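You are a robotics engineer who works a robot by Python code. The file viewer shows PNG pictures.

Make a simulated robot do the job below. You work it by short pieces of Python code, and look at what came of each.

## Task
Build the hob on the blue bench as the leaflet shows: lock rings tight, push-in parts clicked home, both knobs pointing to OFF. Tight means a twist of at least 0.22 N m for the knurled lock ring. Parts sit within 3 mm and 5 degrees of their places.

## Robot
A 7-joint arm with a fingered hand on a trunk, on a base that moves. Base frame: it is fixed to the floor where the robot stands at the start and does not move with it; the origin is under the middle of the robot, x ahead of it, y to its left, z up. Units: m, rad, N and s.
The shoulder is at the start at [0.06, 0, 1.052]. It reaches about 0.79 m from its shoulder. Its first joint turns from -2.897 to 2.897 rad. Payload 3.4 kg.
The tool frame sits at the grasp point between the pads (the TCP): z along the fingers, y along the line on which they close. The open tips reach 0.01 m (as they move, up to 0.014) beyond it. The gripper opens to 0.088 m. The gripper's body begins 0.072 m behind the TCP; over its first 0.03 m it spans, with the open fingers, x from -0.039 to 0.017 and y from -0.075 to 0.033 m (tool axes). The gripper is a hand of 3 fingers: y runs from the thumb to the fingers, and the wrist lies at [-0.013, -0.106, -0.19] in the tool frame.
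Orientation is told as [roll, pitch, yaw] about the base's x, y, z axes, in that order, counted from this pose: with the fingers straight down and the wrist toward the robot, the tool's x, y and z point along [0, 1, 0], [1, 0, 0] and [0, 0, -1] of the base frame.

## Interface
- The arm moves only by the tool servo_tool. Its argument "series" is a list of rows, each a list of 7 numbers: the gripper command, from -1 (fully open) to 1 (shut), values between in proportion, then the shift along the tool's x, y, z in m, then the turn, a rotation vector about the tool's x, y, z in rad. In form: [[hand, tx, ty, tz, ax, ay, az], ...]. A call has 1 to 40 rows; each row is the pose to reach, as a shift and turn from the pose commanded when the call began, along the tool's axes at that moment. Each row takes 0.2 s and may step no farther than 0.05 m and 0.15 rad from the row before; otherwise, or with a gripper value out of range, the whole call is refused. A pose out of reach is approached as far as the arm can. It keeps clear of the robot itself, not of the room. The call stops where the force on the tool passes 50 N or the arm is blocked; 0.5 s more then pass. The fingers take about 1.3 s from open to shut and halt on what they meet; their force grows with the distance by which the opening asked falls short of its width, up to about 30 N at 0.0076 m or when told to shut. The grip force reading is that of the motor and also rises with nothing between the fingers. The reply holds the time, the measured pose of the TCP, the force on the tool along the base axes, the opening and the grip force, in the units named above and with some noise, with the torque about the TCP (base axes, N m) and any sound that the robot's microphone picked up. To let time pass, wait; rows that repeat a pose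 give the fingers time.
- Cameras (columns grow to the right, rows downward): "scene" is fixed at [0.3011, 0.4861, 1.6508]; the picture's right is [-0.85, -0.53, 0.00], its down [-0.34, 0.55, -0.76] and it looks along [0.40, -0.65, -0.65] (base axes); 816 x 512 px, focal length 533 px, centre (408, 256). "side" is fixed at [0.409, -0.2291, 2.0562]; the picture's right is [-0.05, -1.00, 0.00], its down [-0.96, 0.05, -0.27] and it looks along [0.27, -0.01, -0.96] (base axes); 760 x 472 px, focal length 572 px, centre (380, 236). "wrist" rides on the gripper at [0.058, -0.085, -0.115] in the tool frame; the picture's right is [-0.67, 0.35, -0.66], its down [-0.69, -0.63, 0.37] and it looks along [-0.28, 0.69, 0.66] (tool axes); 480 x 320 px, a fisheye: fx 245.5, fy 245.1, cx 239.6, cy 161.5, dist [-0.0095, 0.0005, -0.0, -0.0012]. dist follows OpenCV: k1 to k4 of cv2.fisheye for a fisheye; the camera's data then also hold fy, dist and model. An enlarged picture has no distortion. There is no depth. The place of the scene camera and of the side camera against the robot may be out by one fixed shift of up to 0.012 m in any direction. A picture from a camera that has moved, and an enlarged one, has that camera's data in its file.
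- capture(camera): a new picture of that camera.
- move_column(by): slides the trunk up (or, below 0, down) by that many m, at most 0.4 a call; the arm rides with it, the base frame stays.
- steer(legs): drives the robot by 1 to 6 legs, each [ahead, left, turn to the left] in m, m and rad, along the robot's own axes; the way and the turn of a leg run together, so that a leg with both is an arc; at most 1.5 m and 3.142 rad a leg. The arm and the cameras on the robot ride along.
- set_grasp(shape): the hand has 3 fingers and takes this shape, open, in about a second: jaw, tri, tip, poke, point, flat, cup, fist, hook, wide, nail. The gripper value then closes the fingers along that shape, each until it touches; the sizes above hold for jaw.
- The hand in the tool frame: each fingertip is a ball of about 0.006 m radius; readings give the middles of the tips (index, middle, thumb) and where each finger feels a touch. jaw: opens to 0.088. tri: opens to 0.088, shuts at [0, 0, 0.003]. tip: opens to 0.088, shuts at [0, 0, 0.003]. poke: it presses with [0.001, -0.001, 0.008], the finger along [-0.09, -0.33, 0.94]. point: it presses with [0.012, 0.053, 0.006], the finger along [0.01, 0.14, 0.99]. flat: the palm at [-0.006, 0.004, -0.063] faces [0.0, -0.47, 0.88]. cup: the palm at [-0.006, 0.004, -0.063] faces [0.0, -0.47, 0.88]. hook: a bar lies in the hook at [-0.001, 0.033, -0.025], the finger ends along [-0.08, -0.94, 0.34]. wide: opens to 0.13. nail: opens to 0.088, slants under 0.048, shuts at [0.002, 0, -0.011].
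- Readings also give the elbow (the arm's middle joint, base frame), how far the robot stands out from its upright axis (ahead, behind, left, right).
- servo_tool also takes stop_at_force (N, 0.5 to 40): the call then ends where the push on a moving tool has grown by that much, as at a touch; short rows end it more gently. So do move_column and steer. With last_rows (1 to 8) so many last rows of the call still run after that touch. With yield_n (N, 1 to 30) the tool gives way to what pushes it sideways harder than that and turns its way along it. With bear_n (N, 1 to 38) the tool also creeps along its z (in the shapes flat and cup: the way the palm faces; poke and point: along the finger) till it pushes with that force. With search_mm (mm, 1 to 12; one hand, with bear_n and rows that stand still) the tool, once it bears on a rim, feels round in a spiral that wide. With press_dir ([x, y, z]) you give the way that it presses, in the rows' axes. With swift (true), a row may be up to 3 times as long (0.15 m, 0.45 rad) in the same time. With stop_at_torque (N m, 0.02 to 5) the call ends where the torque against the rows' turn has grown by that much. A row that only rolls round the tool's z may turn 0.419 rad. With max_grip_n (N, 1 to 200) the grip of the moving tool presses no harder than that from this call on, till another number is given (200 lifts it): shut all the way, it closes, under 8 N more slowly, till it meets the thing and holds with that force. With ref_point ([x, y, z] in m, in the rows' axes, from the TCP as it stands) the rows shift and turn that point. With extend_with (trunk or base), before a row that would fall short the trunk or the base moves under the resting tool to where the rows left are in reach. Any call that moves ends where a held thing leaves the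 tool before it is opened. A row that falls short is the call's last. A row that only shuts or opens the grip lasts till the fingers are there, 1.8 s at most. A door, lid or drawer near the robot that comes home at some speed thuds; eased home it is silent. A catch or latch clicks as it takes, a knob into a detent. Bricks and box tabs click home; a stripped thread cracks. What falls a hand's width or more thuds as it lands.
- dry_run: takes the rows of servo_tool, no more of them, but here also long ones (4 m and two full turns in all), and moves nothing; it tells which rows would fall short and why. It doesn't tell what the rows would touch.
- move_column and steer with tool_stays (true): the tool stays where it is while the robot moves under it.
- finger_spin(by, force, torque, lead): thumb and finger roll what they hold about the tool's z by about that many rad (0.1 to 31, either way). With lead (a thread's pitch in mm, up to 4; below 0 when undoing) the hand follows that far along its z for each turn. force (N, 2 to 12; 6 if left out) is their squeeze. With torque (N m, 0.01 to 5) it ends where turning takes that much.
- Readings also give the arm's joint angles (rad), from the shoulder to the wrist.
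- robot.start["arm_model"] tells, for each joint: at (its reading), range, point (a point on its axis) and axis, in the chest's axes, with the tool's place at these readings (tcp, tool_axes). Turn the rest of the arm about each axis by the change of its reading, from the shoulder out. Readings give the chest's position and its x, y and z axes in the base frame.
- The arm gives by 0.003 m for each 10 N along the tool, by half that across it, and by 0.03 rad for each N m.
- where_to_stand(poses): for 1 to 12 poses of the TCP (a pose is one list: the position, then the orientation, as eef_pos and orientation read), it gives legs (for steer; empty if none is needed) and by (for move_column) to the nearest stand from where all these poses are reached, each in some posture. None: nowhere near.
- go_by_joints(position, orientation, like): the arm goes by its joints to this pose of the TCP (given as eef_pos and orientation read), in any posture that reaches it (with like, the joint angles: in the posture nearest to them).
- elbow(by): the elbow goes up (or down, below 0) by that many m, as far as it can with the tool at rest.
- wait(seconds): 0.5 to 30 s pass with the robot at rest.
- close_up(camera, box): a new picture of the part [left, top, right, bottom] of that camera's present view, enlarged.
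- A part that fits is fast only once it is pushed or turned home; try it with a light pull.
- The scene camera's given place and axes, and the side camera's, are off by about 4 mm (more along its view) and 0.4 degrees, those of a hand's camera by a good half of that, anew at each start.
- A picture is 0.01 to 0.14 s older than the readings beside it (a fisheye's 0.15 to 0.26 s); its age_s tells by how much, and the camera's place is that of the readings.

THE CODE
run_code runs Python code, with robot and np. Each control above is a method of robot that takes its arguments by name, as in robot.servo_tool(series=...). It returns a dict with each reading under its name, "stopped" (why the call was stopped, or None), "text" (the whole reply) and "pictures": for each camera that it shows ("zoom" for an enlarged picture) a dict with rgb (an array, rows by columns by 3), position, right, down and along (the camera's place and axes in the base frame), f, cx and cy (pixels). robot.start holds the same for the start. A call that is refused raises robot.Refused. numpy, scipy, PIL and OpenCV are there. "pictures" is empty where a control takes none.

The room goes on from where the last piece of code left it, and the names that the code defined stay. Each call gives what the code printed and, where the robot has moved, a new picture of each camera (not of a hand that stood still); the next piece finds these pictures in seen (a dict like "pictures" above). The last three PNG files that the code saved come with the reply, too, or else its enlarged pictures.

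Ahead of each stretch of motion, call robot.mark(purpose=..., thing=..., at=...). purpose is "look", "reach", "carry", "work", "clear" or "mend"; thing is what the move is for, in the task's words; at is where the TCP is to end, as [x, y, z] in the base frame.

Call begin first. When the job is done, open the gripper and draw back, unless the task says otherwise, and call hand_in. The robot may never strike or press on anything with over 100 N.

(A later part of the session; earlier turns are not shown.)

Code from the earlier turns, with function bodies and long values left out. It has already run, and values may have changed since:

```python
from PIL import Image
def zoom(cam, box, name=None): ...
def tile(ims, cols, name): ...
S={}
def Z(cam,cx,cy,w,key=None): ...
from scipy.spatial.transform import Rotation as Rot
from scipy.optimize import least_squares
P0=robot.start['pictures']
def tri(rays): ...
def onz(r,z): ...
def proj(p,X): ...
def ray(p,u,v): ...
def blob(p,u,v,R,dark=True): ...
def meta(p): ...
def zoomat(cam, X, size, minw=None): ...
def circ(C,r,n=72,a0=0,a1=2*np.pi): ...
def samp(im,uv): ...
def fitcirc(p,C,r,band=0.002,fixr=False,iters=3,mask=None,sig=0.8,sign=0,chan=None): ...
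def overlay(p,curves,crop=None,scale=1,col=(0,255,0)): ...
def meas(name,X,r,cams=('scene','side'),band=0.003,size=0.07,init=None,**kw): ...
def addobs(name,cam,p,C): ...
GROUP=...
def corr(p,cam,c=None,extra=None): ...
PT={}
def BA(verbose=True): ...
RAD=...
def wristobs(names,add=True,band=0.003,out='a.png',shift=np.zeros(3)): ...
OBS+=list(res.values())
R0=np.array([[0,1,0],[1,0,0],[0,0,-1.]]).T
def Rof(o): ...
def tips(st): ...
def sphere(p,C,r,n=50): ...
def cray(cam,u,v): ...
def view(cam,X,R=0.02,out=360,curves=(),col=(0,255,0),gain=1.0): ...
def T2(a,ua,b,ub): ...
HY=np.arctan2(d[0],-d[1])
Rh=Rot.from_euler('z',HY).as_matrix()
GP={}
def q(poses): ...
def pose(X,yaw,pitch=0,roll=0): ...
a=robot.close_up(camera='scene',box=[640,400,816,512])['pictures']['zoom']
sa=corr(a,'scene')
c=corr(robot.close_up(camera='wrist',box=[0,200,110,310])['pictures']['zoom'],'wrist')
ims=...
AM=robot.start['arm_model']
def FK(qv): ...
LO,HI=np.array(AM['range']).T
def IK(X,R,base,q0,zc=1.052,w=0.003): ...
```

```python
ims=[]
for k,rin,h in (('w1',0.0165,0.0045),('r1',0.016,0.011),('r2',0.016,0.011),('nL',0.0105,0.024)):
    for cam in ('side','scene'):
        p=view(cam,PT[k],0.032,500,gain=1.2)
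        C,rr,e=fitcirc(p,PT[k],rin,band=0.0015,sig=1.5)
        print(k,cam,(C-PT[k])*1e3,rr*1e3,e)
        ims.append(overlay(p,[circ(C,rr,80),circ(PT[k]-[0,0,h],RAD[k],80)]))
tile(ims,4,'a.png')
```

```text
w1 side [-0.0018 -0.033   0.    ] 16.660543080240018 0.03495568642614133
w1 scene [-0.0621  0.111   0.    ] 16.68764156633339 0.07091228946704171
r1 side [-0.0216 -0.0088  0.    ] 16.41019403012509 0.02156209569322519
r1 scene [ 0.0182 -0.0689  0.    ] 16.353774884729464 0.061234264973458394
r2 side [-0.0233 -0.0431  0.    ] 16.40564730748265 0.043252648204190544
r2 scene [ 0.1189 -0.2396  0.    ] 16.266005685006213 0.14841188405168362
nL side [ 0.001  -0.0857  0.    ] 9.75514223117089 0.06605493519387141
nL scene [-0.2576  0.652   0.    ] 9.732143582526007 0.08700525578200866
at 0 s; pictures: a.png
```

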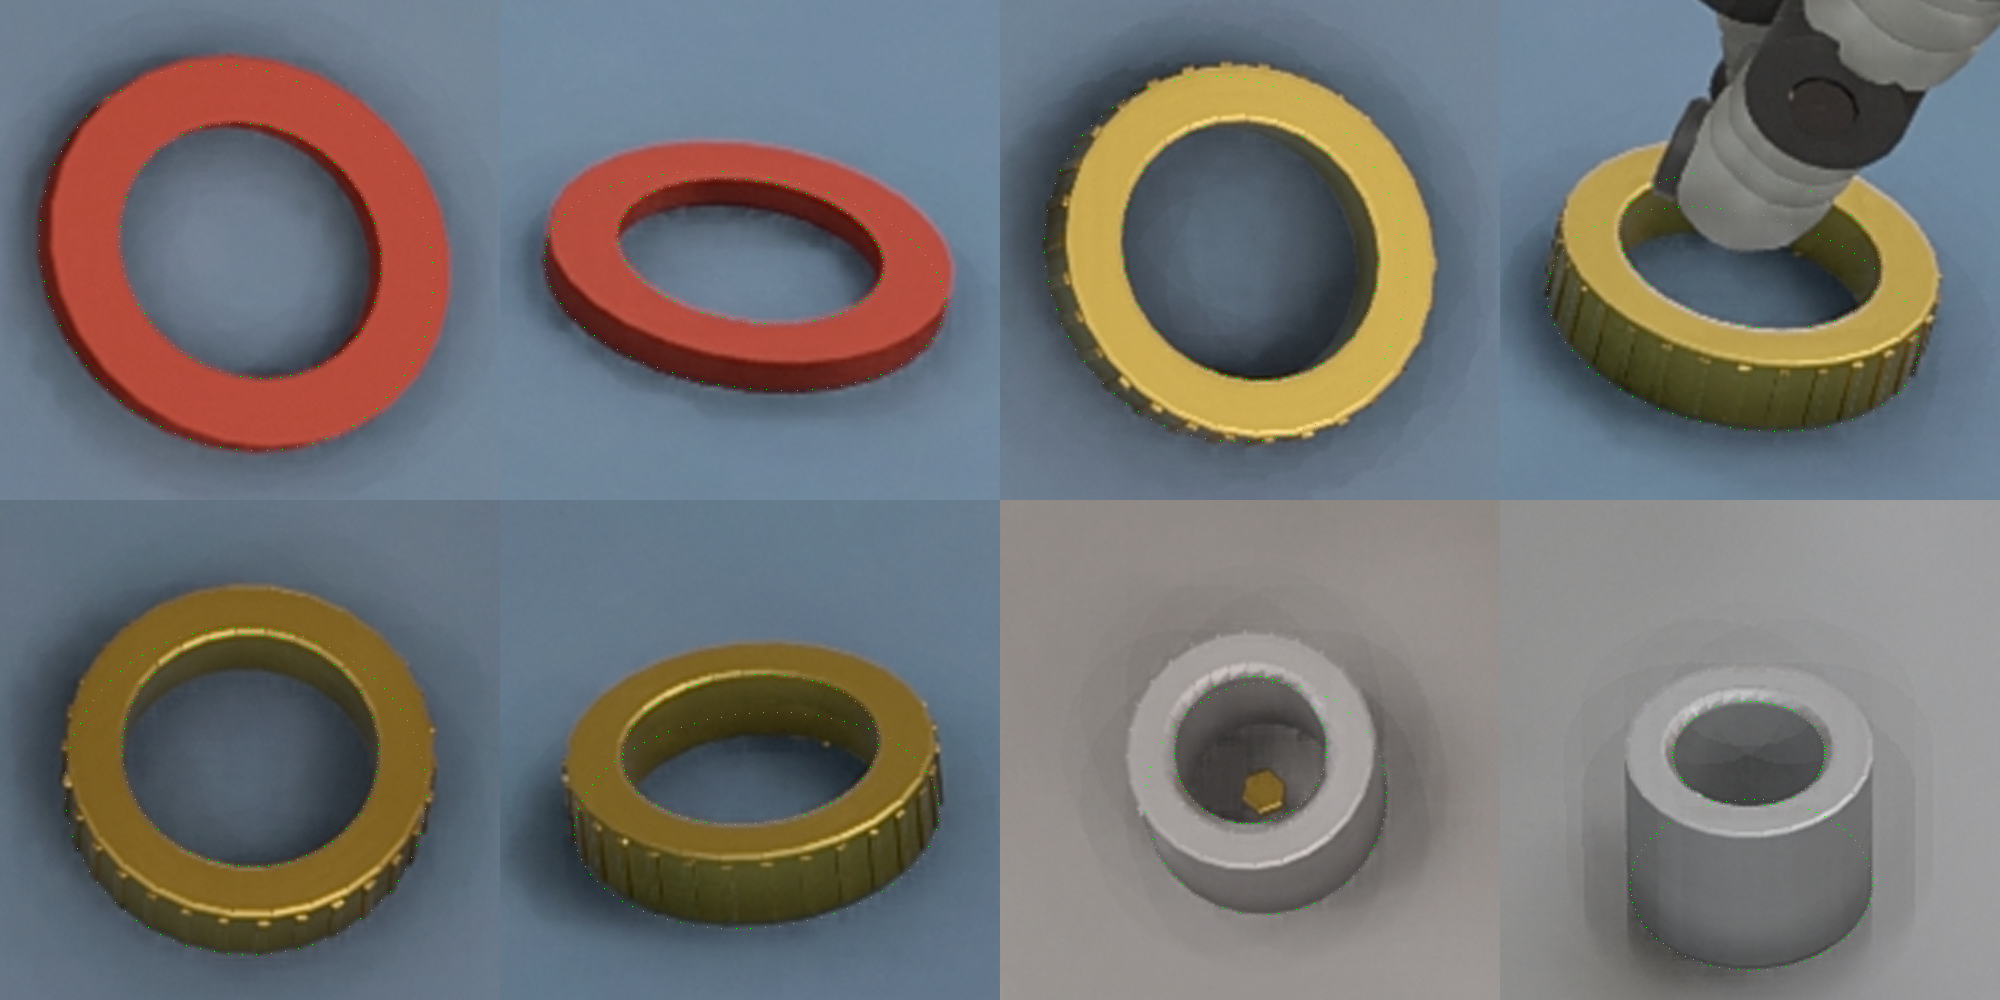

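```python
ZT=0.8495
def UV(u,v,z=0): return Rh@np.array([u,v,z])
ST={'r':robot.start}
LOG=[]
KEYS=['clock','eef_pos','orientation','force','wrist_torque','opening','finger_force','fingertips']
def rec(r,show=True):
    ST['r']=r;LOG.append({k:v for k,v in r.items() if k!='pictures'})
    if show: print(r['text'] if show=='full' else short(r))
    return r
def short(r):
    L=[l for l in r['text'].split('\n') if not any(l.startswith(k) for k in ('elbow','trunk travel','stands out','chest','shape','robot x','joint angles'))]
    return ' | '.join(L)
def base():return np.array(ST['r']['robot x, y, heading'])
def legto(b0,b1):
    th=b1[2]-b0[2];c,s=np.cos(b0[2]),np.sin(b0[2]);d=np.array([[c,s],[-s,c]])@(np.array(b1[:2])-b0[:2])
    if abs(th)>1e-6:
        Vm=np.array([[np.sin(th),-(1-np.cos(th))],[1-np.cos(th),np.sin(th)]])/th;d=np.linalg.solve(Vm,d)
    return [float(d[0]),float(d[1]),float(th)]
def drive(*goals,**kw):
    b=base();legs=[]
    for g in goals:
        g=np.r_[UV(g[0],g[1])[:2],HY+(g[2] if len(g)>2 else 0)];legs.append(legto(b,g));b=g
    r=rec(robot.steer(legs=legs,**kw));b=base();print('base uv',Rh[:2,:2].T@b[:2],'heading off',b[2]-HY);return r
robot.mark(purpose='reach',thing='far red washer',at=[float(a) for a in PT['w2']])
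r=drive((0.24,-0.96))
print(r['text'])
```

```text
clock: 5.2 | eef_pos: [0.3697, -1.2049, 1.1973] | orientation: [0.0, 0.002, -0.204] | force: [0.0, 0.8, -0.6] | wrist_torque: [-0.03, -0.02, 0.03] | opening: 0.0873 | finger_force: 0.0 | fingertips: [[0.0054, 0.0494, 0.0028], [-0.0093, 0.0496, 0.0021], [0.0004, -0.0505, 0.0013]]
base uv [ 0.2491 -0.9498] heading off 0.01152472453825873
clock: 5.2
eef_pos: [0.3697, -1.2049, 1.1973]
orientation: [0.0, 0.002, -0.204]
force: [0.0, 0.8, -0.6]
wrist_torque: [-0.03, -0.02, 0.03]
opening: 0.0873
finger_force: 0.0
shape: jaw
fingertips: [[0.0054, 0.0494, 0.0028], [-0.0093, 0.0496, 0.0021], [0.0004, -0.0505, 0.0013]]
joint angles: [0.461, -0.278, -0.171, 1.709, 0.346, 1.189, -0.681]
elbow: [0.0625, -0.9726, 1.3086]
trunk travel left (down, up): [-0.525, 0.065]
robot x, y, heading: [0.0412, -0.9811, -0.203]
stands out: [0.435, 0.257, 0.274, 0.27]
chest position: [0.0369, -0.9781, 1.0522]
chest axes: [[0.9795, -0.2014, 0.0008], [0.2014, 0.9795, -0.0007], [-0.0006, 0.0008, 1.0]]
at 5 s; pictures: scene, wrist, side
```

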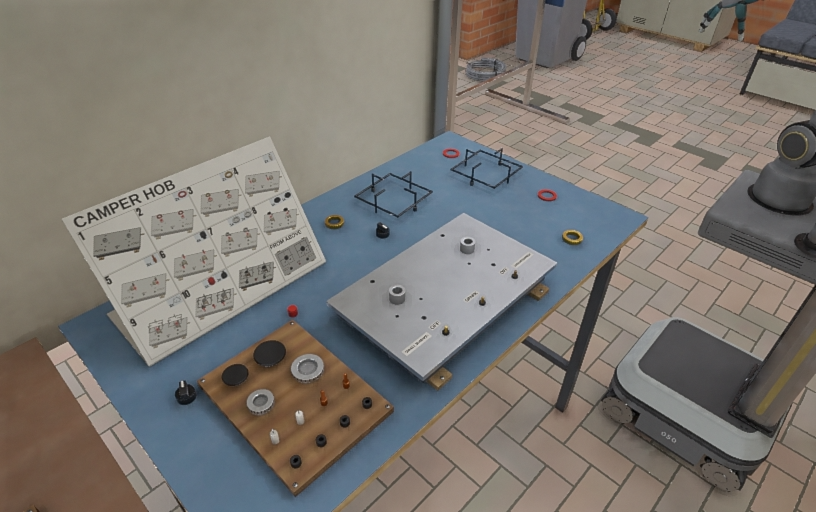

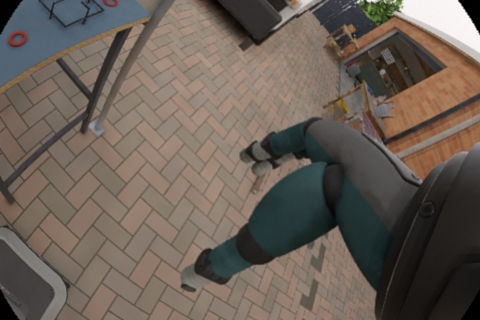

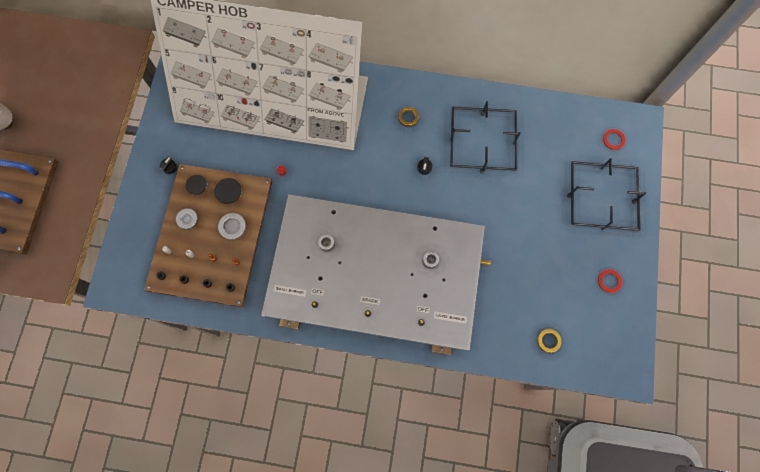

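```python
p=corr(robot.close_up(camera='scene',box=[660,150,816,300])['pictures']['zoom'],'scene')
b=base();Rb=Rot.from_euler('z',b[2]).as_matrix();B=np.r_[b[:2],0]
def seg(a,b_,n=40): return np.linspace(a,b_,n)
cur=[]
for z in (0.82,0.889):
    for a_,b_ in (([0.1755,-0.11,z],[0.1755,0.11,z]),([0.1755,0.11,z],[-0.15,0.11,z])):
        cur.append(seg(B+Rb@a_,B+Rb@b_))
Image.fromarray(overlay(p,cur,scale=2)).save('a.png')
w=seen['wrist'];r=ST['r'];Rt=Rof(r['orientation'])
print(Rt.T@(w['position']-np.array(r['eef_pos'])),Rt.T@np.array([w['right'],w['down'],w['along']]).T)
w=P0['wrist'];r=robot.start;Rt=Rof(r['orientation'])
print(Rt.T@(w['position']-np.array(r['eef_pos'])),Rt.T@np.array([w['right'],w['down'],w['along']]).T)
```

```text
[ 0.057  -0.0846 -0.1146] [[-0.6689 -0.6866 -0.2847]
 [ 0.348  -0.6277  0.6963]
 [-0.6568  0.3667  0.6588]]
[ 0.0582 -0.0862 -0.1143] [[-0.6708 -0.6857 -0.2827]
 [ 0.3496 -0.6286  0.6947]
 [-0.654   0.3672  0.6614]]
at 5 s; pictures: a.png
```

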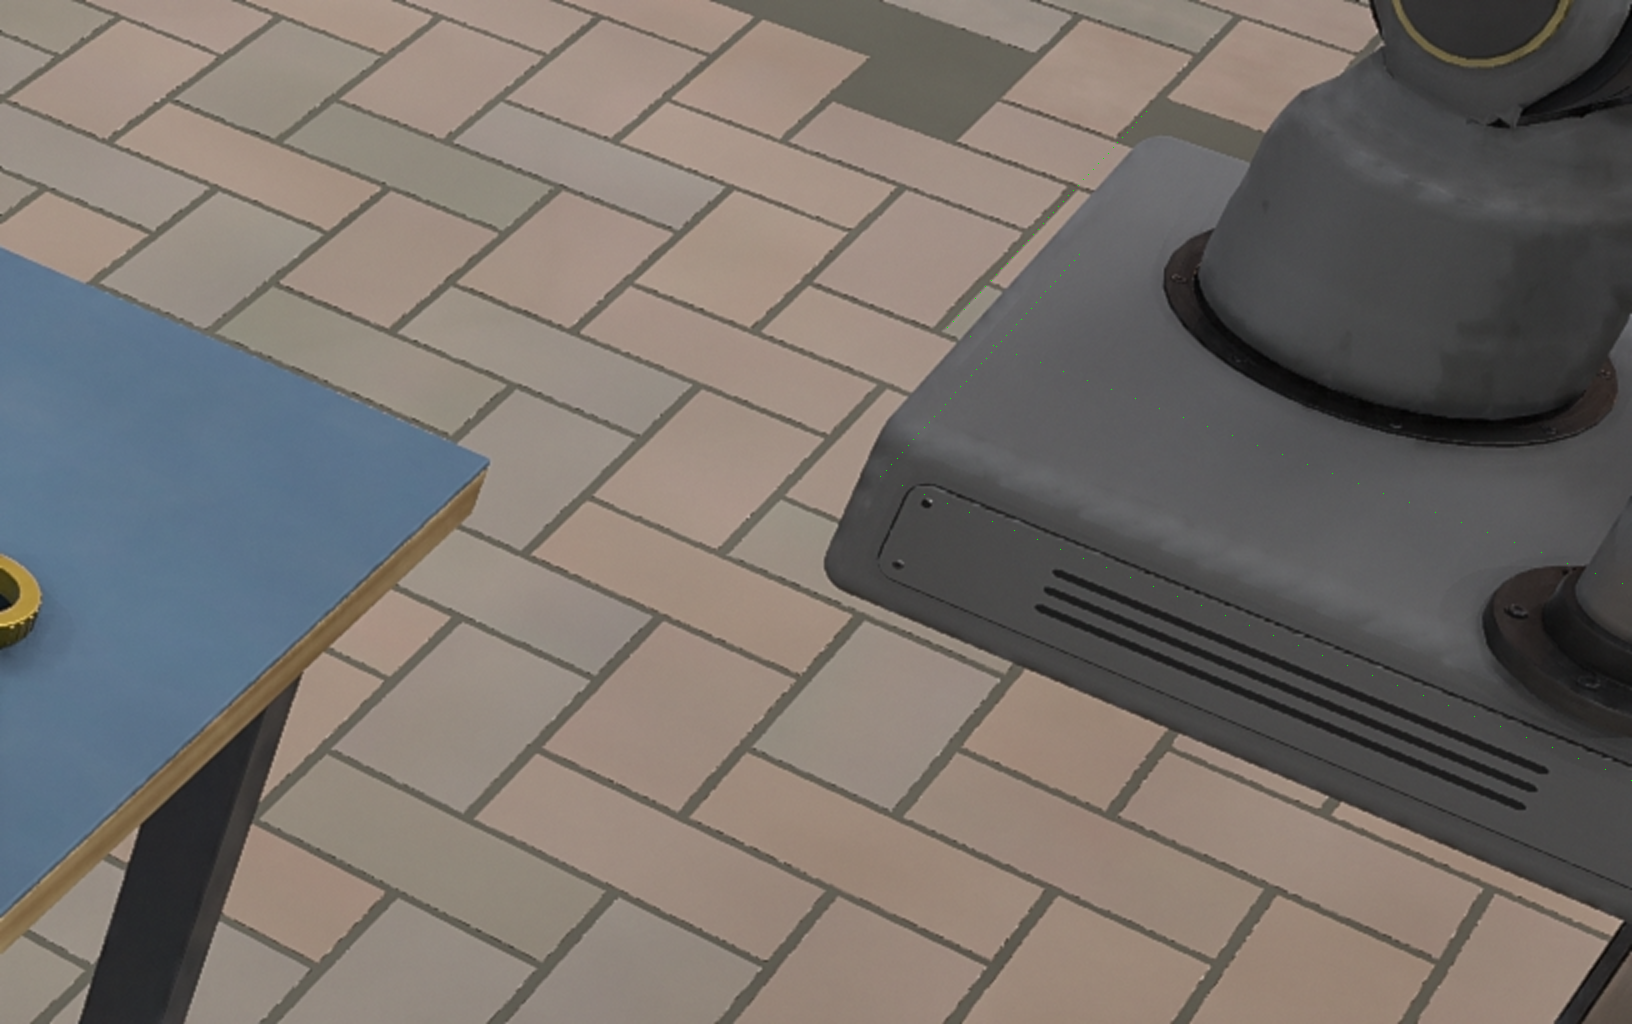

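```python
for z in (0.885,): print('carriage FL top',Rb.T@(onz(ray(p,885/2,435/2),z)-B), 'FR',Rb.T@(onz(ray(p,1150/2,138/2),z)-B))
X=onz(ray(p,885/2,435/2),0.885)
for z in (0.80,0.81,0.82,0.83): print(z,Rb.T@(onz(ray(p,828/2,578/2),z)-B))
print('wheel',Rh.T@onz(cray('side',550,425),0.06),'leg',Rh.T@onz(cray('side',546,391),0.0),Rh.T@onz(cray('scene',566,410),0.0))
r=drive((0.53,-0.96))
```

```text
carriage FL top [0.1673 0.1905 0.885 ] FR [ 0.1685 -0.0974  0.885 ]
0.8 [0.1702 0.1583 0.8   ]
0.81 [0.1677 0.1739 0.81  ]
0.82 [0.1653 0.1895 0.82  ]
0.83 [0.1628 0.2051 0.83  ]
wheel [ 0.4525 -0.7235  0.06  ] leg [ 0.5626 -0.7176  0.    ] [ 0.5561 -0.6619  0.    ]
clock: 7.2 | eef_pos: [0.6395, -1.2783, 1.1991] | orientation: [0.0, -0.003, -0.216] | force: [-0.4, 0.1, -0.5] | wrist_torque: [0.01, -0.02, 0.02] | opening: 0.0873 | finger_force: 0.1 | fingertips: [[0.0054, 0.0494, 0.0028], [-0.0093, 0.0496, 0.0021], [0.0004, -0.0505, 0.0013]]
base uv [ 0.5281 -0.9577] heading off -0.0014752754617412545
at 7 s; pictures: scene, wrist, side
```

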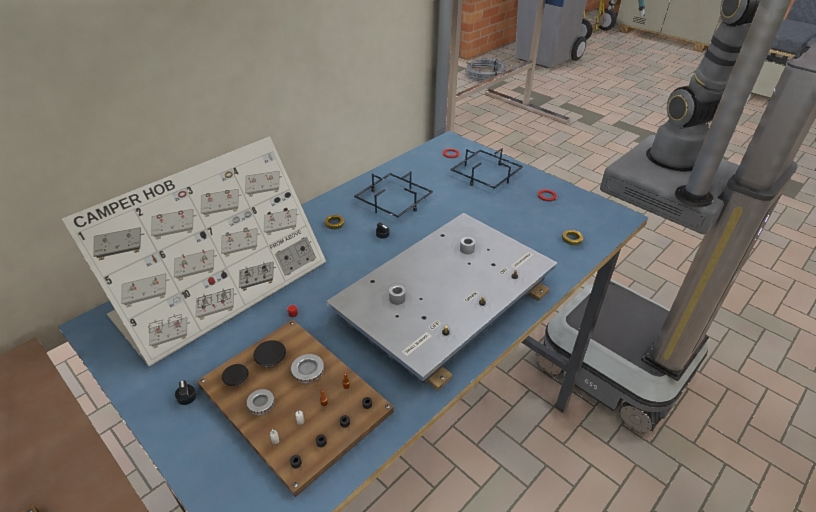

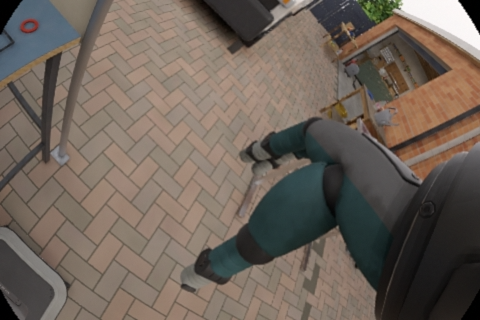

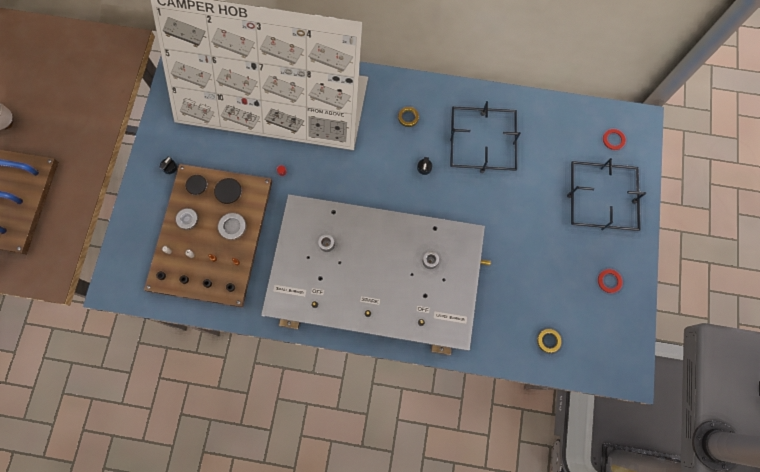

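```python
from scipy.spatial.transform import Slerp
from scipy.interpolate import splev
MOUNT=[]
def campose(w):
    R=np.array([w['right'],w['down'],w['along']]).T;U,_,Vt=np.linalg.svd(R);return np.array(w['position']),U@Vt
def addmount(r,w):
    Rt=Rof(r['orientation']);p,R=campose(w);MOUNT.append((Rt.T@(p-np.array(r['eef_pos'])),Rt.T@R))
addmount(robot.start,P0['wrist']);addmount(ST['r'],seen['wrist'])
def camtcp(w=None):
    if w is None: w=robot.capture(camera='wrist')['pictures']['wrist']
    t=np.mean([m[0] for m in MOUNT],0);Rm=Rot.from_matrix([m[1] for m in MOUNT]).mean().as_matrix()
    p,R=campose(w);Rt=R@Rm.T;return p-Rt@t,Rt
def here():
    r=ST['r'];return np.array(r['eef_pos']),Rof(r['orientation'])
def eul(R): return Rot.from_matrix(R@R0.T).as_euler('xyz')
def G(op): return float(np.clip(1-2*op/0.088,-1,1))
GR={'g':-1.0}
def plan(p0,R0_,way,R1=None,g1=None,v=0.2,w=0.6,acc=0.45,rot=(0.0,1.0),gr=(0.0,1.0),blend=0.04,minrows=2,yawdir=None):
    # smooth path through the waypoints (corners rounded); returns absolute poses and grip values
    W=[np.array(p0,float)]+[np.array(a,float) for a in way]
    pts=[W[0]]
    for i in range(1,len(W)-1):
        a,b,c=W[i-1],W[i],W[i+1];la,lc=np.linalg.norm(b-a),np.linalg.norm(c-b)
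        bl=blend[i-1] if hasattr(blend,'__len__') else blend
        if not hasattr(bl,'__len__'): bl=(bl,bl)
        da,dc=min(bl[0],la*(0.5 if i>1 else 0.8)),min(bl[1],lc*(0.5 if i<len(W)-2 else 0.8))
        s,e=b-(b-a)/la*da,b+(c-b)/lc*dc
        for t in np.linspace(0,1,15): pts.append((1-t)**2*s+2*t*(1-t)*b+t*t*e)
    pts.append(W[-1]);pts=np.array(pts)
    cum=np.r_[0,np.cumsum(np.linalg.norm(np.diff(pts,axis=0),axis=1))];L=cum[-1]
    R1=R0_ if R1 is None else R1
    rv=Rot.from_matrix(R1@R0_.T).as_rotvec();ang=np.linalg.norm(rv)
    if yawdir is not None and rv[2]*yawdir<0: rv=rv*(1-2*np.pi/ang);ang=np.linalg.norm(rv)
    g0=GR['g'];g1=g0 if g1 is None else g1
    T=max(L/v+v/acc if L>v*v/acc else 2*np.sqrt(L/acc),minrows*0.2)
    for _ in range(60):
        n=int(np.ceil(T/0.2-1e-9));tt=np.arange(n+1)/n;ta=min(0.5,(v/acc)/(n*0.2))
        vv=np.minimum(1,np.minimum((tt[:-1]+.5/n)/ta,(1-tt[:-1]-.5/n)/ta));s=np.r_[0,np.cumsum(vv)];s/=s[-1]
        k=np.clip((s-rot[0])/(rot[1]-rot[0]),0,1);k=0.6*k+0.4*k*k*(3-2*k)
        if np.max(np.diff(k))*ang<=min(w*0.2,0.145) and np.max(np.diff(s))*L<=0.049: break
        T+=0.2
    kg=np.clip((s-gr[0])/(gr[1]-gr[0]),0,1)
    out=[]
    for i in range(1,n+1):
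        p=np.array([np.interp(s[i]*L,cum,pts[:,j]) for j in range(3)]) if L>0 else W[0]
        out.append((p,Rot.from_rotvec(rv*k[i]).as_matrix()@R0_,g0+(g1-g0)*kg[i]))
    return out
def torows(p0,Rc,poses):
    rows=[];prev=np.zeros(3)
    for p,R,g in poses:
        rv=Rot.from_matrix(Rc.T@R).as_rotvec();a=np.linalg.norm(rv)
        if a>1e-6 and np.linalg.norm(rv-prev)>3: rv=rv*(1-2*np.pi/a)
        prev=rv;rows.append([float(np.clip(g,-1,1))]+[float(x) for x in Rc.T@(p-p0)]+[float(x) for x in rv])
    return rows
def servo(rows,show=True,**kw):
    r=robot.servo_tool(series=rows,**kw);GR['g']=rows[-1][0];rec(r,show)
    if 'wrist' in r['pictures']: w=r['pictures']['wrist']
    else: w=robot.capture(camera='wrist')['pictures']['wrist']
    ST['w']=w;addmount(r,w);LOG[-1]['wpose']=campose(w)
    return r
def cur(): return here()
def move(way,R1=None,g1=None,dry=False,hold=0,start=None,opts={},**kw):
    p0,Rc=cur() if start is None else start
    poses=plan(p0,Rc,way,R1,g1,**kw);poses+=[poses[-1]]*hold
    rows=torows(p0,Rc,poses)
    if dry: print(len(rows),robot.dry_run(series=rows)['text']);return rows
    return servo(rows,**opts)
print('post',Rh.T@onz(ray(corr(seen['wrist'],'wrist'),60,156),0))
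yw=HY+np.radians(33);Rw=Rof([0,0,yw])
tg=np.r_[PT['w2'][:2],ZT+0.05]+Rw@[0.001,0,0]
way=[tg+[0,0,0.12]-Rw@[0,0.02,0],tg]
move(way,Rw,G(0.063),dry=True,blend=0.12,rot=(0,0.8),gr=(0.2,0.8));
```

```text
post [ 1.2285 -0.7005  0.    ]
20 every row is in reach
fingertips at the last pose, as now bent (base frame): [[0.993, -0.785, 0.896], [0.999, -0.798, 0.894], [0.902, -0.825, 0.897]]
at 7 s; pictures: scene, wrist, side
```

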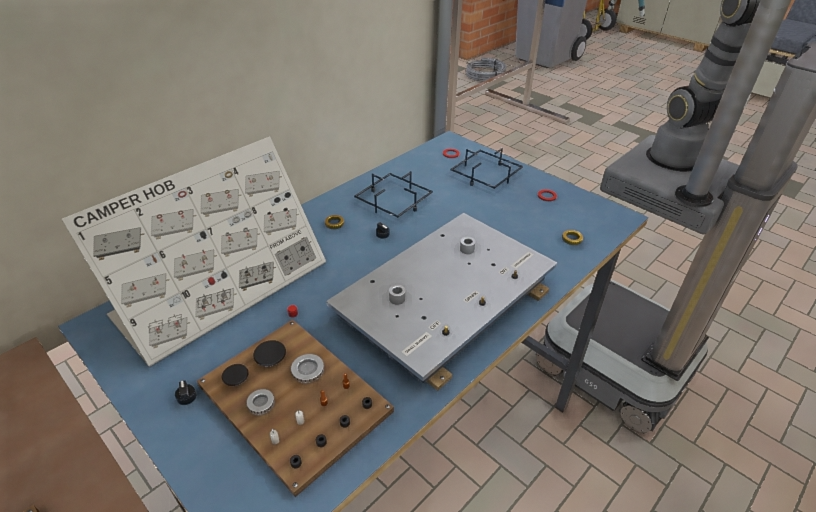

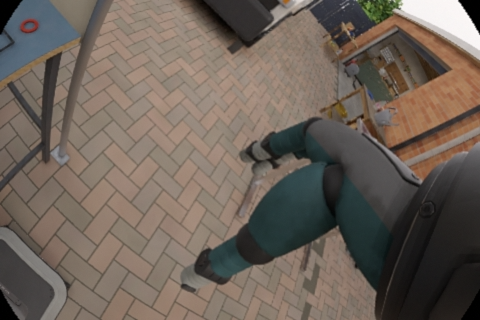

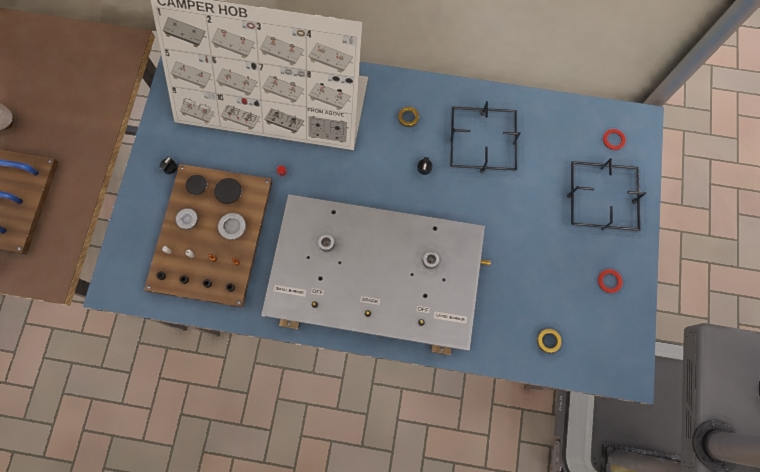

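```python
robot.mark(purpose='reach',thing='far red washer',at=[float(PT['w2'][0]),float(PT['w2'][1]),ZT+0.011])
r=move(way,Rw,G(0.063),blend=0.12,rot=(0,0.8),gr=(0.2,0.8),opts=dict(show='full'))
print('target',tg,eul(Rw));p,R=camtcp();print('cam',p,eul(R))
res=wristobs(['w2'],band=0.004)
```

```text
clock: 12.5
eef_pos: [0.9489, -0.8084, 0.8986]
orientation: [0.002, 0.007, 0.36]
force: [0.0, -0.7, -0.9]
wrist_torque: [-0.02, -0.01, -0.01]
opening: 0.0639
finger_force: 0.0
shape: jaw
fingertips: [[0.0049, 0.0372, 0.0033], [-0.0092, 0.0369, 0.0032], [0.0003, -0.0372, 0.0031]]
joint angles: [-0.431, 0.951, 0.335, 1.051, -0.483, 0.555, 0.298]
elbow: [0.5894, -1.0001, 1.1761]
joints allow a turn about the tool's z of: [0.873, -0.698]
trunk travel left (down, up): [-0.525, 0.065]
robot x, y, heading: [0.3119, -1.0482, -0.216]
stands out: [0.633, 0.262, 0.41, 0.274]
chest position: [0.3111, -1.0475, 1.0517]
chest axes: [[0.9769, -0.2136, 0.0], [0.2136, 0.9769, -0.0011], [0.0002, 0.001, 1.0]]
target [ 0.948  -0.8053  0.8995] [0.     0.     0.3614]
cam [ 0.9492 -0.8075  0.8983] [0.001  0.0049 0.3595]
w2 [-0.07 -0.18  0.  ] 25.09 0.3
at 12 s; pictures: scene, wrist, side, a.png
```

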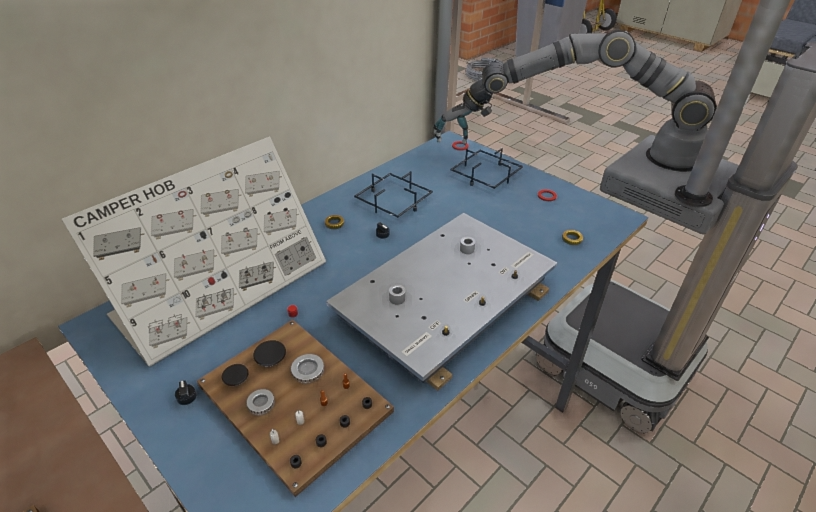

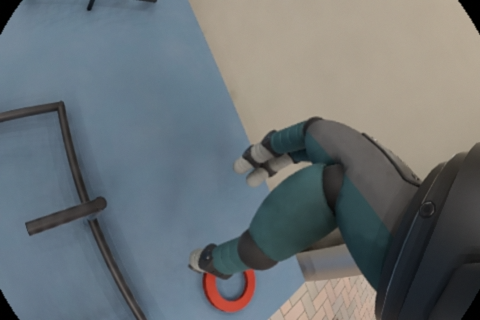

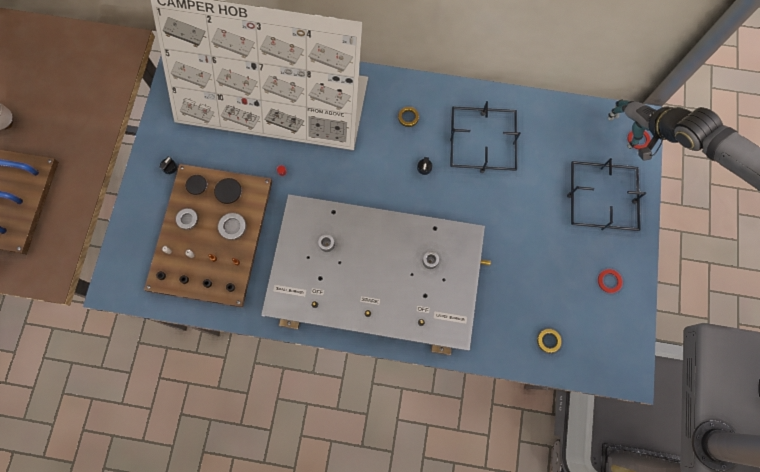

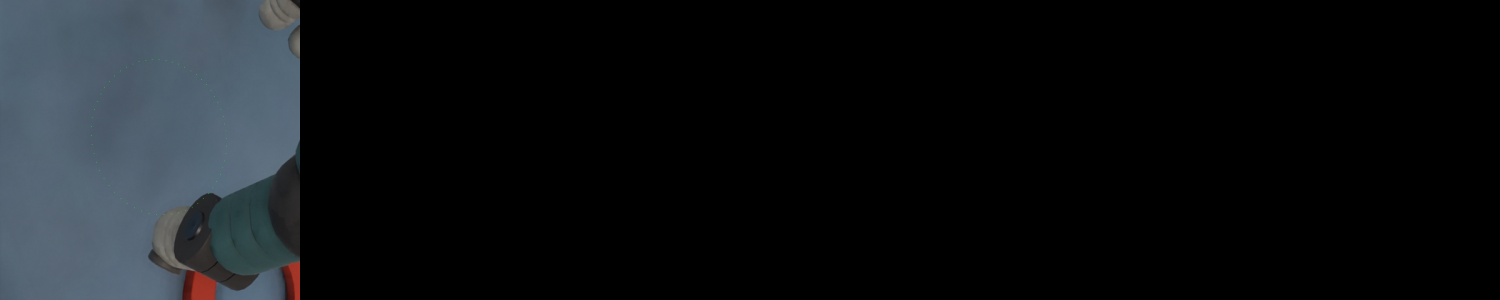

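```python
def cams(): return {c:robot.capture(camera=c)['pictures'][c] for c in ('scene','side','wrist')}
C_=cams()
X=onz(ray(corr(C_['scene'],'scene'),460,146),0.8545);X2=onz(ray(corr(C_['wrist'],'wrist'),230,286),0.8545);print(X,X2,Rh.T@X2)
ims=[]
for cam in ('scene','side','wrist'):
    p=view(cam,X2,0.04,480)
    Cc,rr,e=fitcirc(p,X2,0.0253,band=0.004,iters=5,sig=1.2,chan=[1,-0.5,-0.5]);Ci,ri,ei=fitcirc(p,Cc,0.0167,band=0.002,iters=4,sig=1.2)
    print(cam,Cc,rr,e,Ci,ri,ei);ims.append(overlay(p,[circ(Cc,rr),circ(Ci,ri)]))
tile(ims,3,'a.png')
d=np.abs(C_['side']['rgb'].astype(int)-P0['side']['rgb']).max(2);Image.fromarray(np.clip(d*3,0,255).astype(np.uint8)).save('b.png')
```

```text
[ 0.9451 -0.8573  0.8545] [ 0.9426 -0.8685  0.8545] [ 1.1059 -0.648   0.8545]
scene [ 0.9401 -0.8685  0.8545] 0.02413261235518934 0.44596322409461325 [ 0.9387 -0.8669  0.8545] 0.01708018401079594 0.46054848242233115
side [ 0.9445 -0.8676  0.8545] 0.024827417045316456 0.3927675103483821 [ 0.9442 -0.8657  0.8545] 0.015773342904141896 0.37794838136283315
wrist [ 0.947  -0.8678  0.8545] 0.025580333733099824 0.1153538412334374 [ 0.9471 -0.8679  0.8545] 0.01674893955829441 0.08442185998749387
at 12 s; pictures: a.png, b.png
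```

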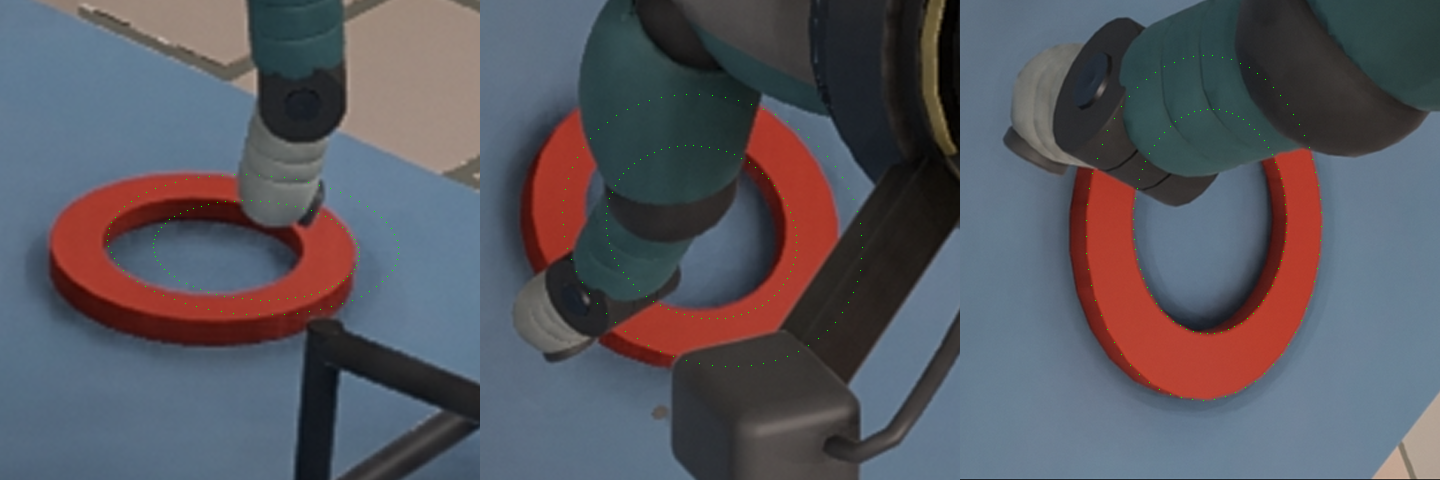

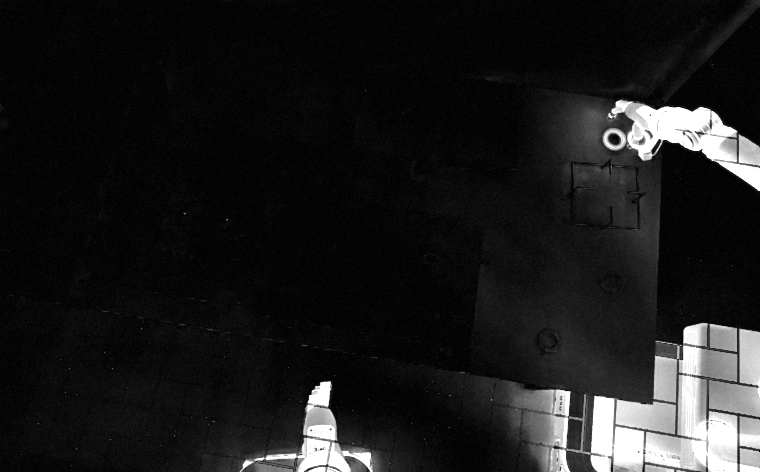

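```python
ims=[];rs=[]
for cam,X0 in (('scene',[0.945,-0.861,0.8545]),('side',[0.945,-0.862,0.8545])):
    p=view(cam,X0,0.07,700)
    Cc,rr,e=fitcirc(p,X0,0.0253,band=0.003,iters=5,sig=1.2,chan=[1,-0.5,-0.5],fixr=True);Ci,ri,ei=fitcirc(p,Cc,0.0167,band=0.002,iters=4,sig=1.2,fixr=True)
    print(cam,Cc,rr,e,Ci,ri,ei);ims.append(overlay(p,[circ(Cc,rr,200),circ(Ci,ri,200)]+[sphere(p,c,0.006,100) for c in tips(ST['r'])]))
tile(ims,2,'a.png')
w=corr(C_['wrist'],'wrist');w2=corr(robot.close_up(camera='wrist',box=[10,80,170,240])['pictures']['zoom'],'wrist')
Image.fromarray(overlay(w2,[sphere(w2,GP['G2',k],0.0025) for k in('topB','BL','legB')],scale=2)).save('b.png')
```

```text
scene [ 0.9468 -0.8632  0.8545] 0.0253 0.20250949302113264 [ 0.9468 -0.8634  0.8545] 0.0167 0.0938041477898284
side [ 0.9447 -0.8611  0.8545] 0.0253 0.3633188344174601 [ 0.9469 -0.8634  0.8545] 0.0167 0.1057275077245741
at 12 s; pictures: a.png, b.png
```

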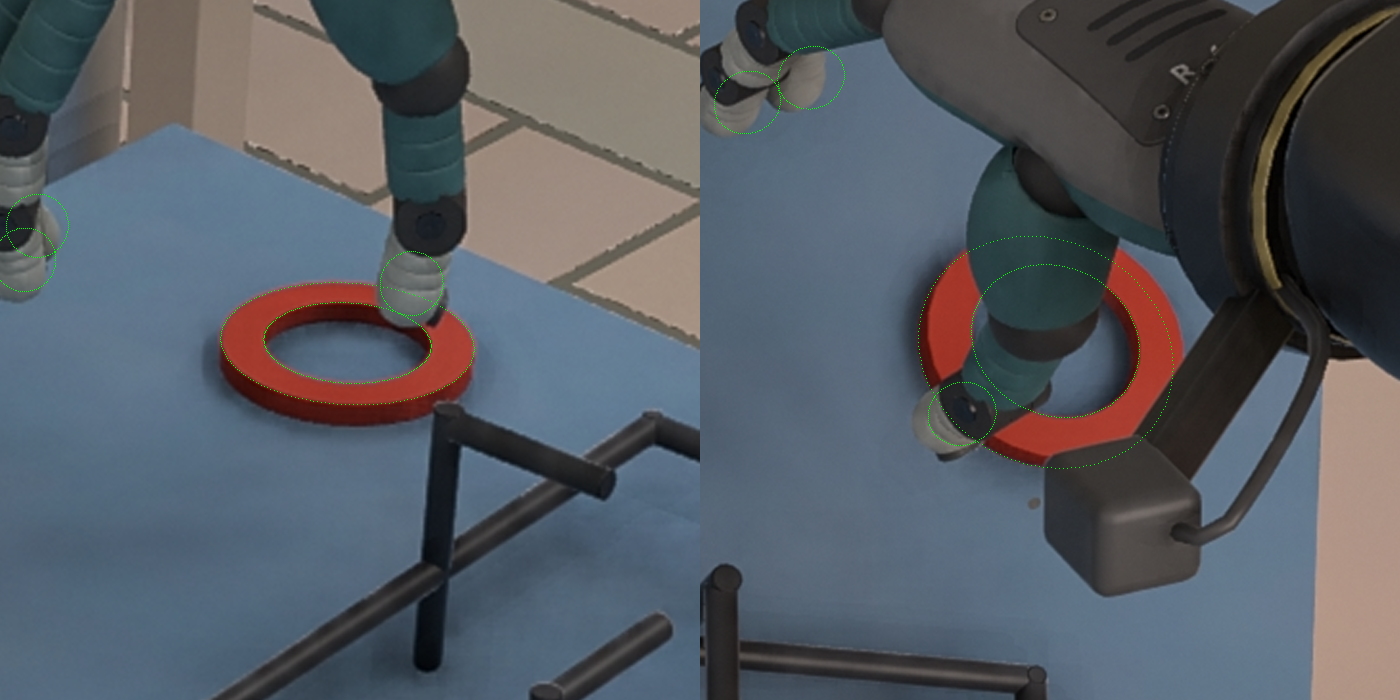

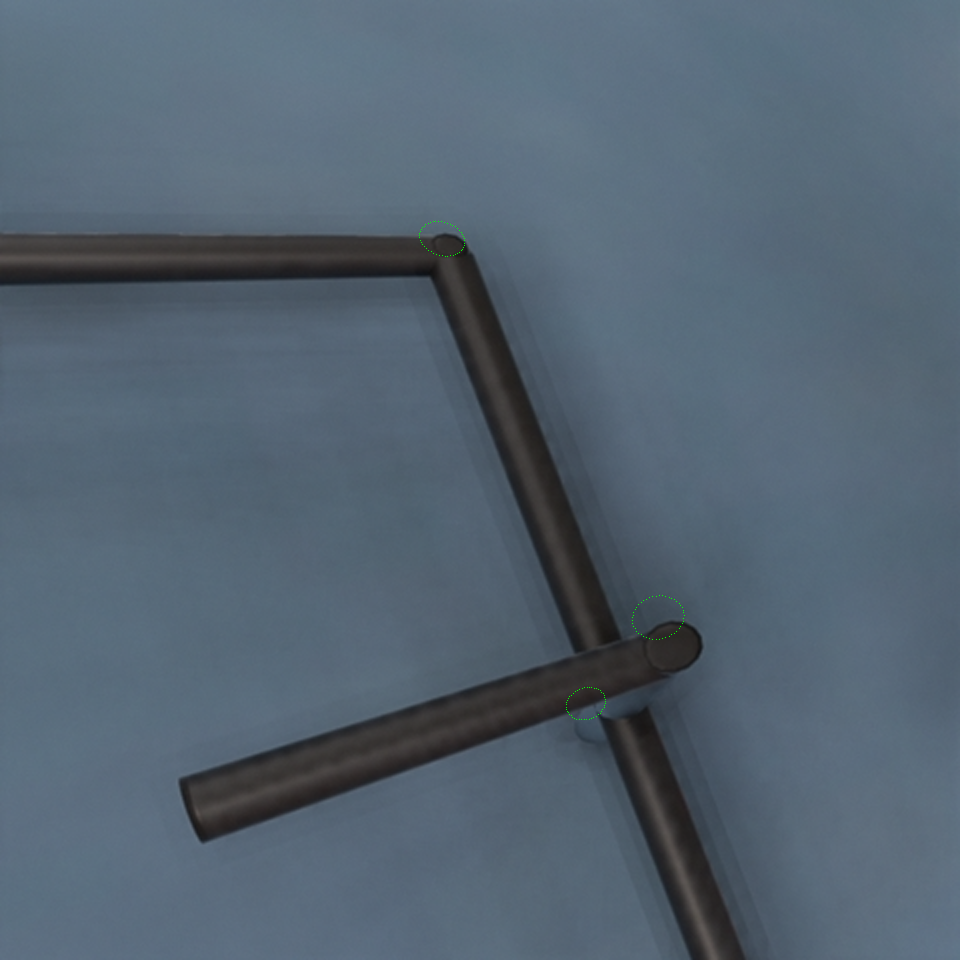

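```python
def rawmeta(q,cam):
    # undo corr(): same intrinsics, the pose as given
    raw=robot.capture(camera=cam)['pictures'][cam] if cam=='wrist' else P0[cam]
    m=meta(q)
    for k in ('position','right','down','along'): m[k]=raw[k]
    return m
def addc(name,cam,q,C):
    u,v=proj(q,C)[0];OBS.append((name,cam,rawmeta(q,cam),u-.5,v-.5))
for cam,X0 in (('scene',[0.9468,-0.8634,0.8545]),('side',[0.9469,-0.8634,0.8545]),('wrist',[0.9471,-0.8679,0.8545])):
    addc('w2b',cam,corr(zoomat(cam,X0,0.06),cam),np.array(X0))
GROUP['w2b']='wash';RAD['w2b']=0.0253
OBS.append(('G2topB','scene',meta(S['sc_g2']),1077-816-.5,106-.5));OBS.append(('G2topB','side',meta(S['sd_g2']),1218-816-.5,532-512-.5));OBS.append(('G2topB','wrist',rawmeta(w2,'wrist'),673/2-.5,646/2-.5))
OBS.append(('G2BL','scene',meta(S['sc_g2']),962-816-.5,248-.5));OBS.append(('G2BL','side',meta(S['sd_g2']),989-816-.5,550-512-.5));OBS.append(('G2BL','wrist',rawmeta(w2,'wrist'),448/2-.5,245/2-.5))
BA()
```

```text
cost 6.698386145793282 shift [-0.6495 -4.5385  0.2943]
scene [ 0.7483 -3.0635  3.3573  6.8406  4.9126 -2.5173]
side [ 6.3545  2.6103 -1.5443  0.1255  5.5216 -1.4219]
wrist [ 0.0753 -0.4442  0.3594 -2.6561  1.0329 -1.4432]
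G2BL [ 0.8893 -0.6985  0.8731] sd [1.6 1.6 1.7] res [0.18 0.24 0.05]
G2topB [ 0.8792 -0.7703  0.9043] sd [1.6 1.6 1.7] res [0.01 0.1  0.09]
capL [0.8581 0.0689 0.8775] sd [1.6 1.4 1.8] res [0.05 0.04]
capS [0.876  0.1385 0.8775] sd [1.6 1.4 1.8] res [0.08 0.06]
crL [0.7762 0.058  0.8785] sd [1.6 1.4 1.8] res [0.02 0.03 0.02]
crS [0.7977 0.1557 0.8785] sd [1.6 1.4 1.8] res [0.06 0.1  0.06]
eL [ 0.6902 -0.1084  0.9097] sd [1.5 1.5 1.7] res [0.03 0.05 0.04]
eR [ 0.6437 -0.3195  0.9097] sd [1.5 1.5 1.7] res [0.04 0.04 0.06]
g1 [0.6756 0.2062 0.8767] sd [1.6 1.5 1.8] res [0.03 0.02 0.02]
g2 [0.6648 0.1574 0.8767] sd [1.6 1.5 1.8] res [0.02 0.07 0.06]
g3 [0.654  0.1085 0.8767] sd [1.6 1.5 1.8] res [0.01 0.   0.01]
g4 [0.6433 0.0597 0.8767] sd [1.6 1.5 1.8] res [0.04 0.05 0.02]
gBL [ 0.7857 -0.1633  0.9097] sd [1.5 1.4 1.7] res [0.04 0.01 0.04]
gBR [ 0.7393 -0.3744  0.9097] sd [1.5 1.5 1.7] res [0.06 0.05]
gFL [ 0.6449 -0.1322  0.9097] sd [1.5 1.5 1.7] res [0.03 0.06 0.06]
gFR [ 0.5985 -0.3434  0.9097] sd [1.5 1.6 1.7] res [0.03 0.02 0.04]
nL [ 0.7151 -0.1477  0.9336] sd [1.5 1.5 1.7] res [0.06 0.08 0.04]
nR [ 0.6687 -0.3588  0.9337] sd [1.5 1.6 1.7] res [0.03 0.03]
pL [ 0.676  -0.1729  0.9097] sd [1.5 1.5 1.7] res [0.05 0.07 0.03]
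pR [ 0.6295 -0.384   0.9097] sd [1.5 1.6 1.7] res [0.04 0.03]
r1 [ 0.5005 -0.5994  0.8605] sd [1.6 1.8 1.7] res [0.02 0.05 0.04]
r2 [ 1.0276 -0.3406  0.8605] sd [1.5 1.5 1.7] res [0.05 0.06]
w1 [ 0.62   -0.7476  0.8545] sd [1.7 1.8 1.8] res [0.1  0.11 0.03]
w2 [ 0.949  -0.8106  0.8545] sd [1.6 1.7 1.8] res [0.03 0.02]
w2b [ 0.9475 -0.8681  0.8545] sd [1.7 1.7 1.8] res [0.09 0.1  0.08]
pose [ 0.2858 -0.0963  1.312 ] [ 0.11  0.02 -0.08 -0.48  0.39 -0.31]
pose [ 0.8491 -0.783   1.0131] [-0.11 -0.05  0.1   0.08 -0.22  0.08]
at 12 s; pictures: 232_zoom.png, 233_zoom.png, 235_zoom.png
```

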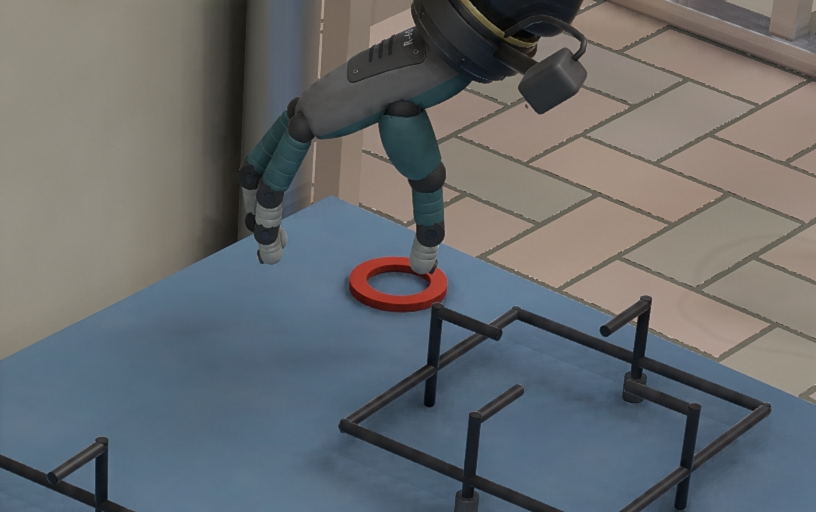

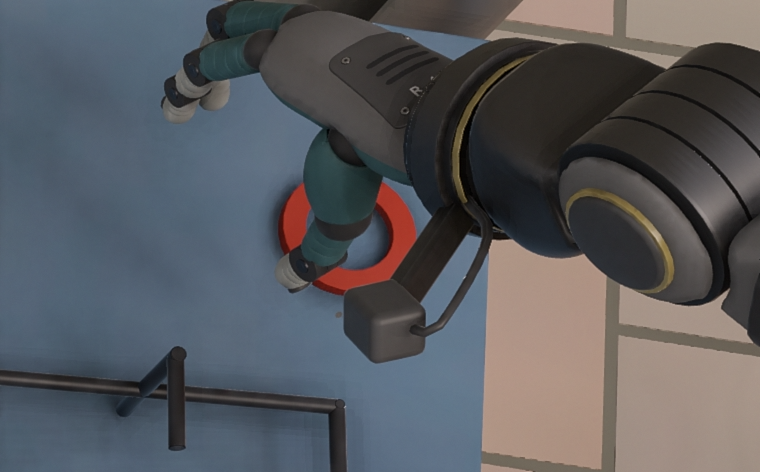

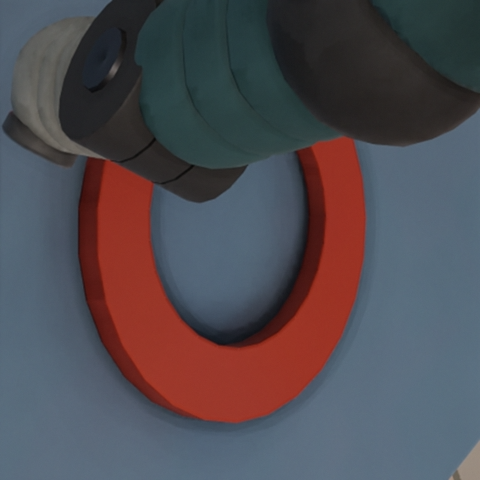

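```python
def cur(): return camtcp()
def touch(target,F=2.5,R1=None,g1=None,step=0.003,show=True,**kw):
    p0,Rc=cur();target=np.array(target,float);n=max(int(np.ceil(np.linalg.norm(target-p0)/step)),1)
    R1=Rc if R1 is None else R1;rv=Rot.from_matrix(R1@Rc.T).as_rotvec();g=GR['g'] if g1 is None else g1
    poses=[(p0+(target-p0)*i/n,Rot.from_rotvec(rv*min(1,2*i/n)).as_matrix()@Rc,g) for i in range(1,n+1)]
    return servo(torows(p0,Rc,poses),show=show,stop_at_force=F,**kw)
def where(): 
    p,R=cur();print('  tcp',p,'eul',eul(R),'opening',ST['r']['opening']);return p,R
X=np.r_[PT['w2b'][:2],ZT+0.0092]+Rw@[0.001,0,0]
robot.mark(purpose='reach',thing='far red washer',at=[float(a) for a in X])
move([X+[0,0,0.035],X+[0,0,0.009]],Rw,blend=0.02,v=0.12);where()
touch(X-[0,0,0.004],F=2.5,R1=Rw,step=0.002);where()
```

```text
clock: 13.9 | eef_pos: [0.9475, -0.8687, 0.8672] | orientation: [0.004, -0.002, 0.361] | force: [0.1, 0.3, -0.6] | wrist_torque: [-0.01, -0.01, 0.02] | opening: 0.0639 | finger_force: 0.1 | fingertips: [[0.0049, 0.0372, 0.0033], [-0.0092, 0.0369, 0.0032], [0.0003, -0.0372, 0.0031]] | joints allow a turn about the tool's z of: [1.222, -0.873]
  tcp [ 0.9467 -0.8681  0.8677] eul [ 0.0035 -0.0028  0.3604] opening 0.0639
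clock: 15.9 | eef_pos: [0.9478, -0.8665, 0.8601] | orientation: [-0.005, 0.001, 0.361] | force: [-0.4, 0.9, 1.0] | wrist_torque: [-0.02, 0.04, -0.01] | opening: 0.064 | finger_force: 0.0 | fingertips: [[0.0049, 0.0372, 0.0033], [-0.0094, 0.0374, 0.0027], [0.0003, -0.0372, 0.0031]] | joints allow a turn about the tool's z of: [1.222, -0.873] | stopped in row 7: the force on the tool changed by as much as was asked; the commanded pose now lies on the row's line, as far along as the tool got
  tcp [ 0.9504 -0.8674  0.8599] eul [-0.0036  0.0005  0.3614] opening 0.064
at 16 s; pictures: scene, wrist, side
```

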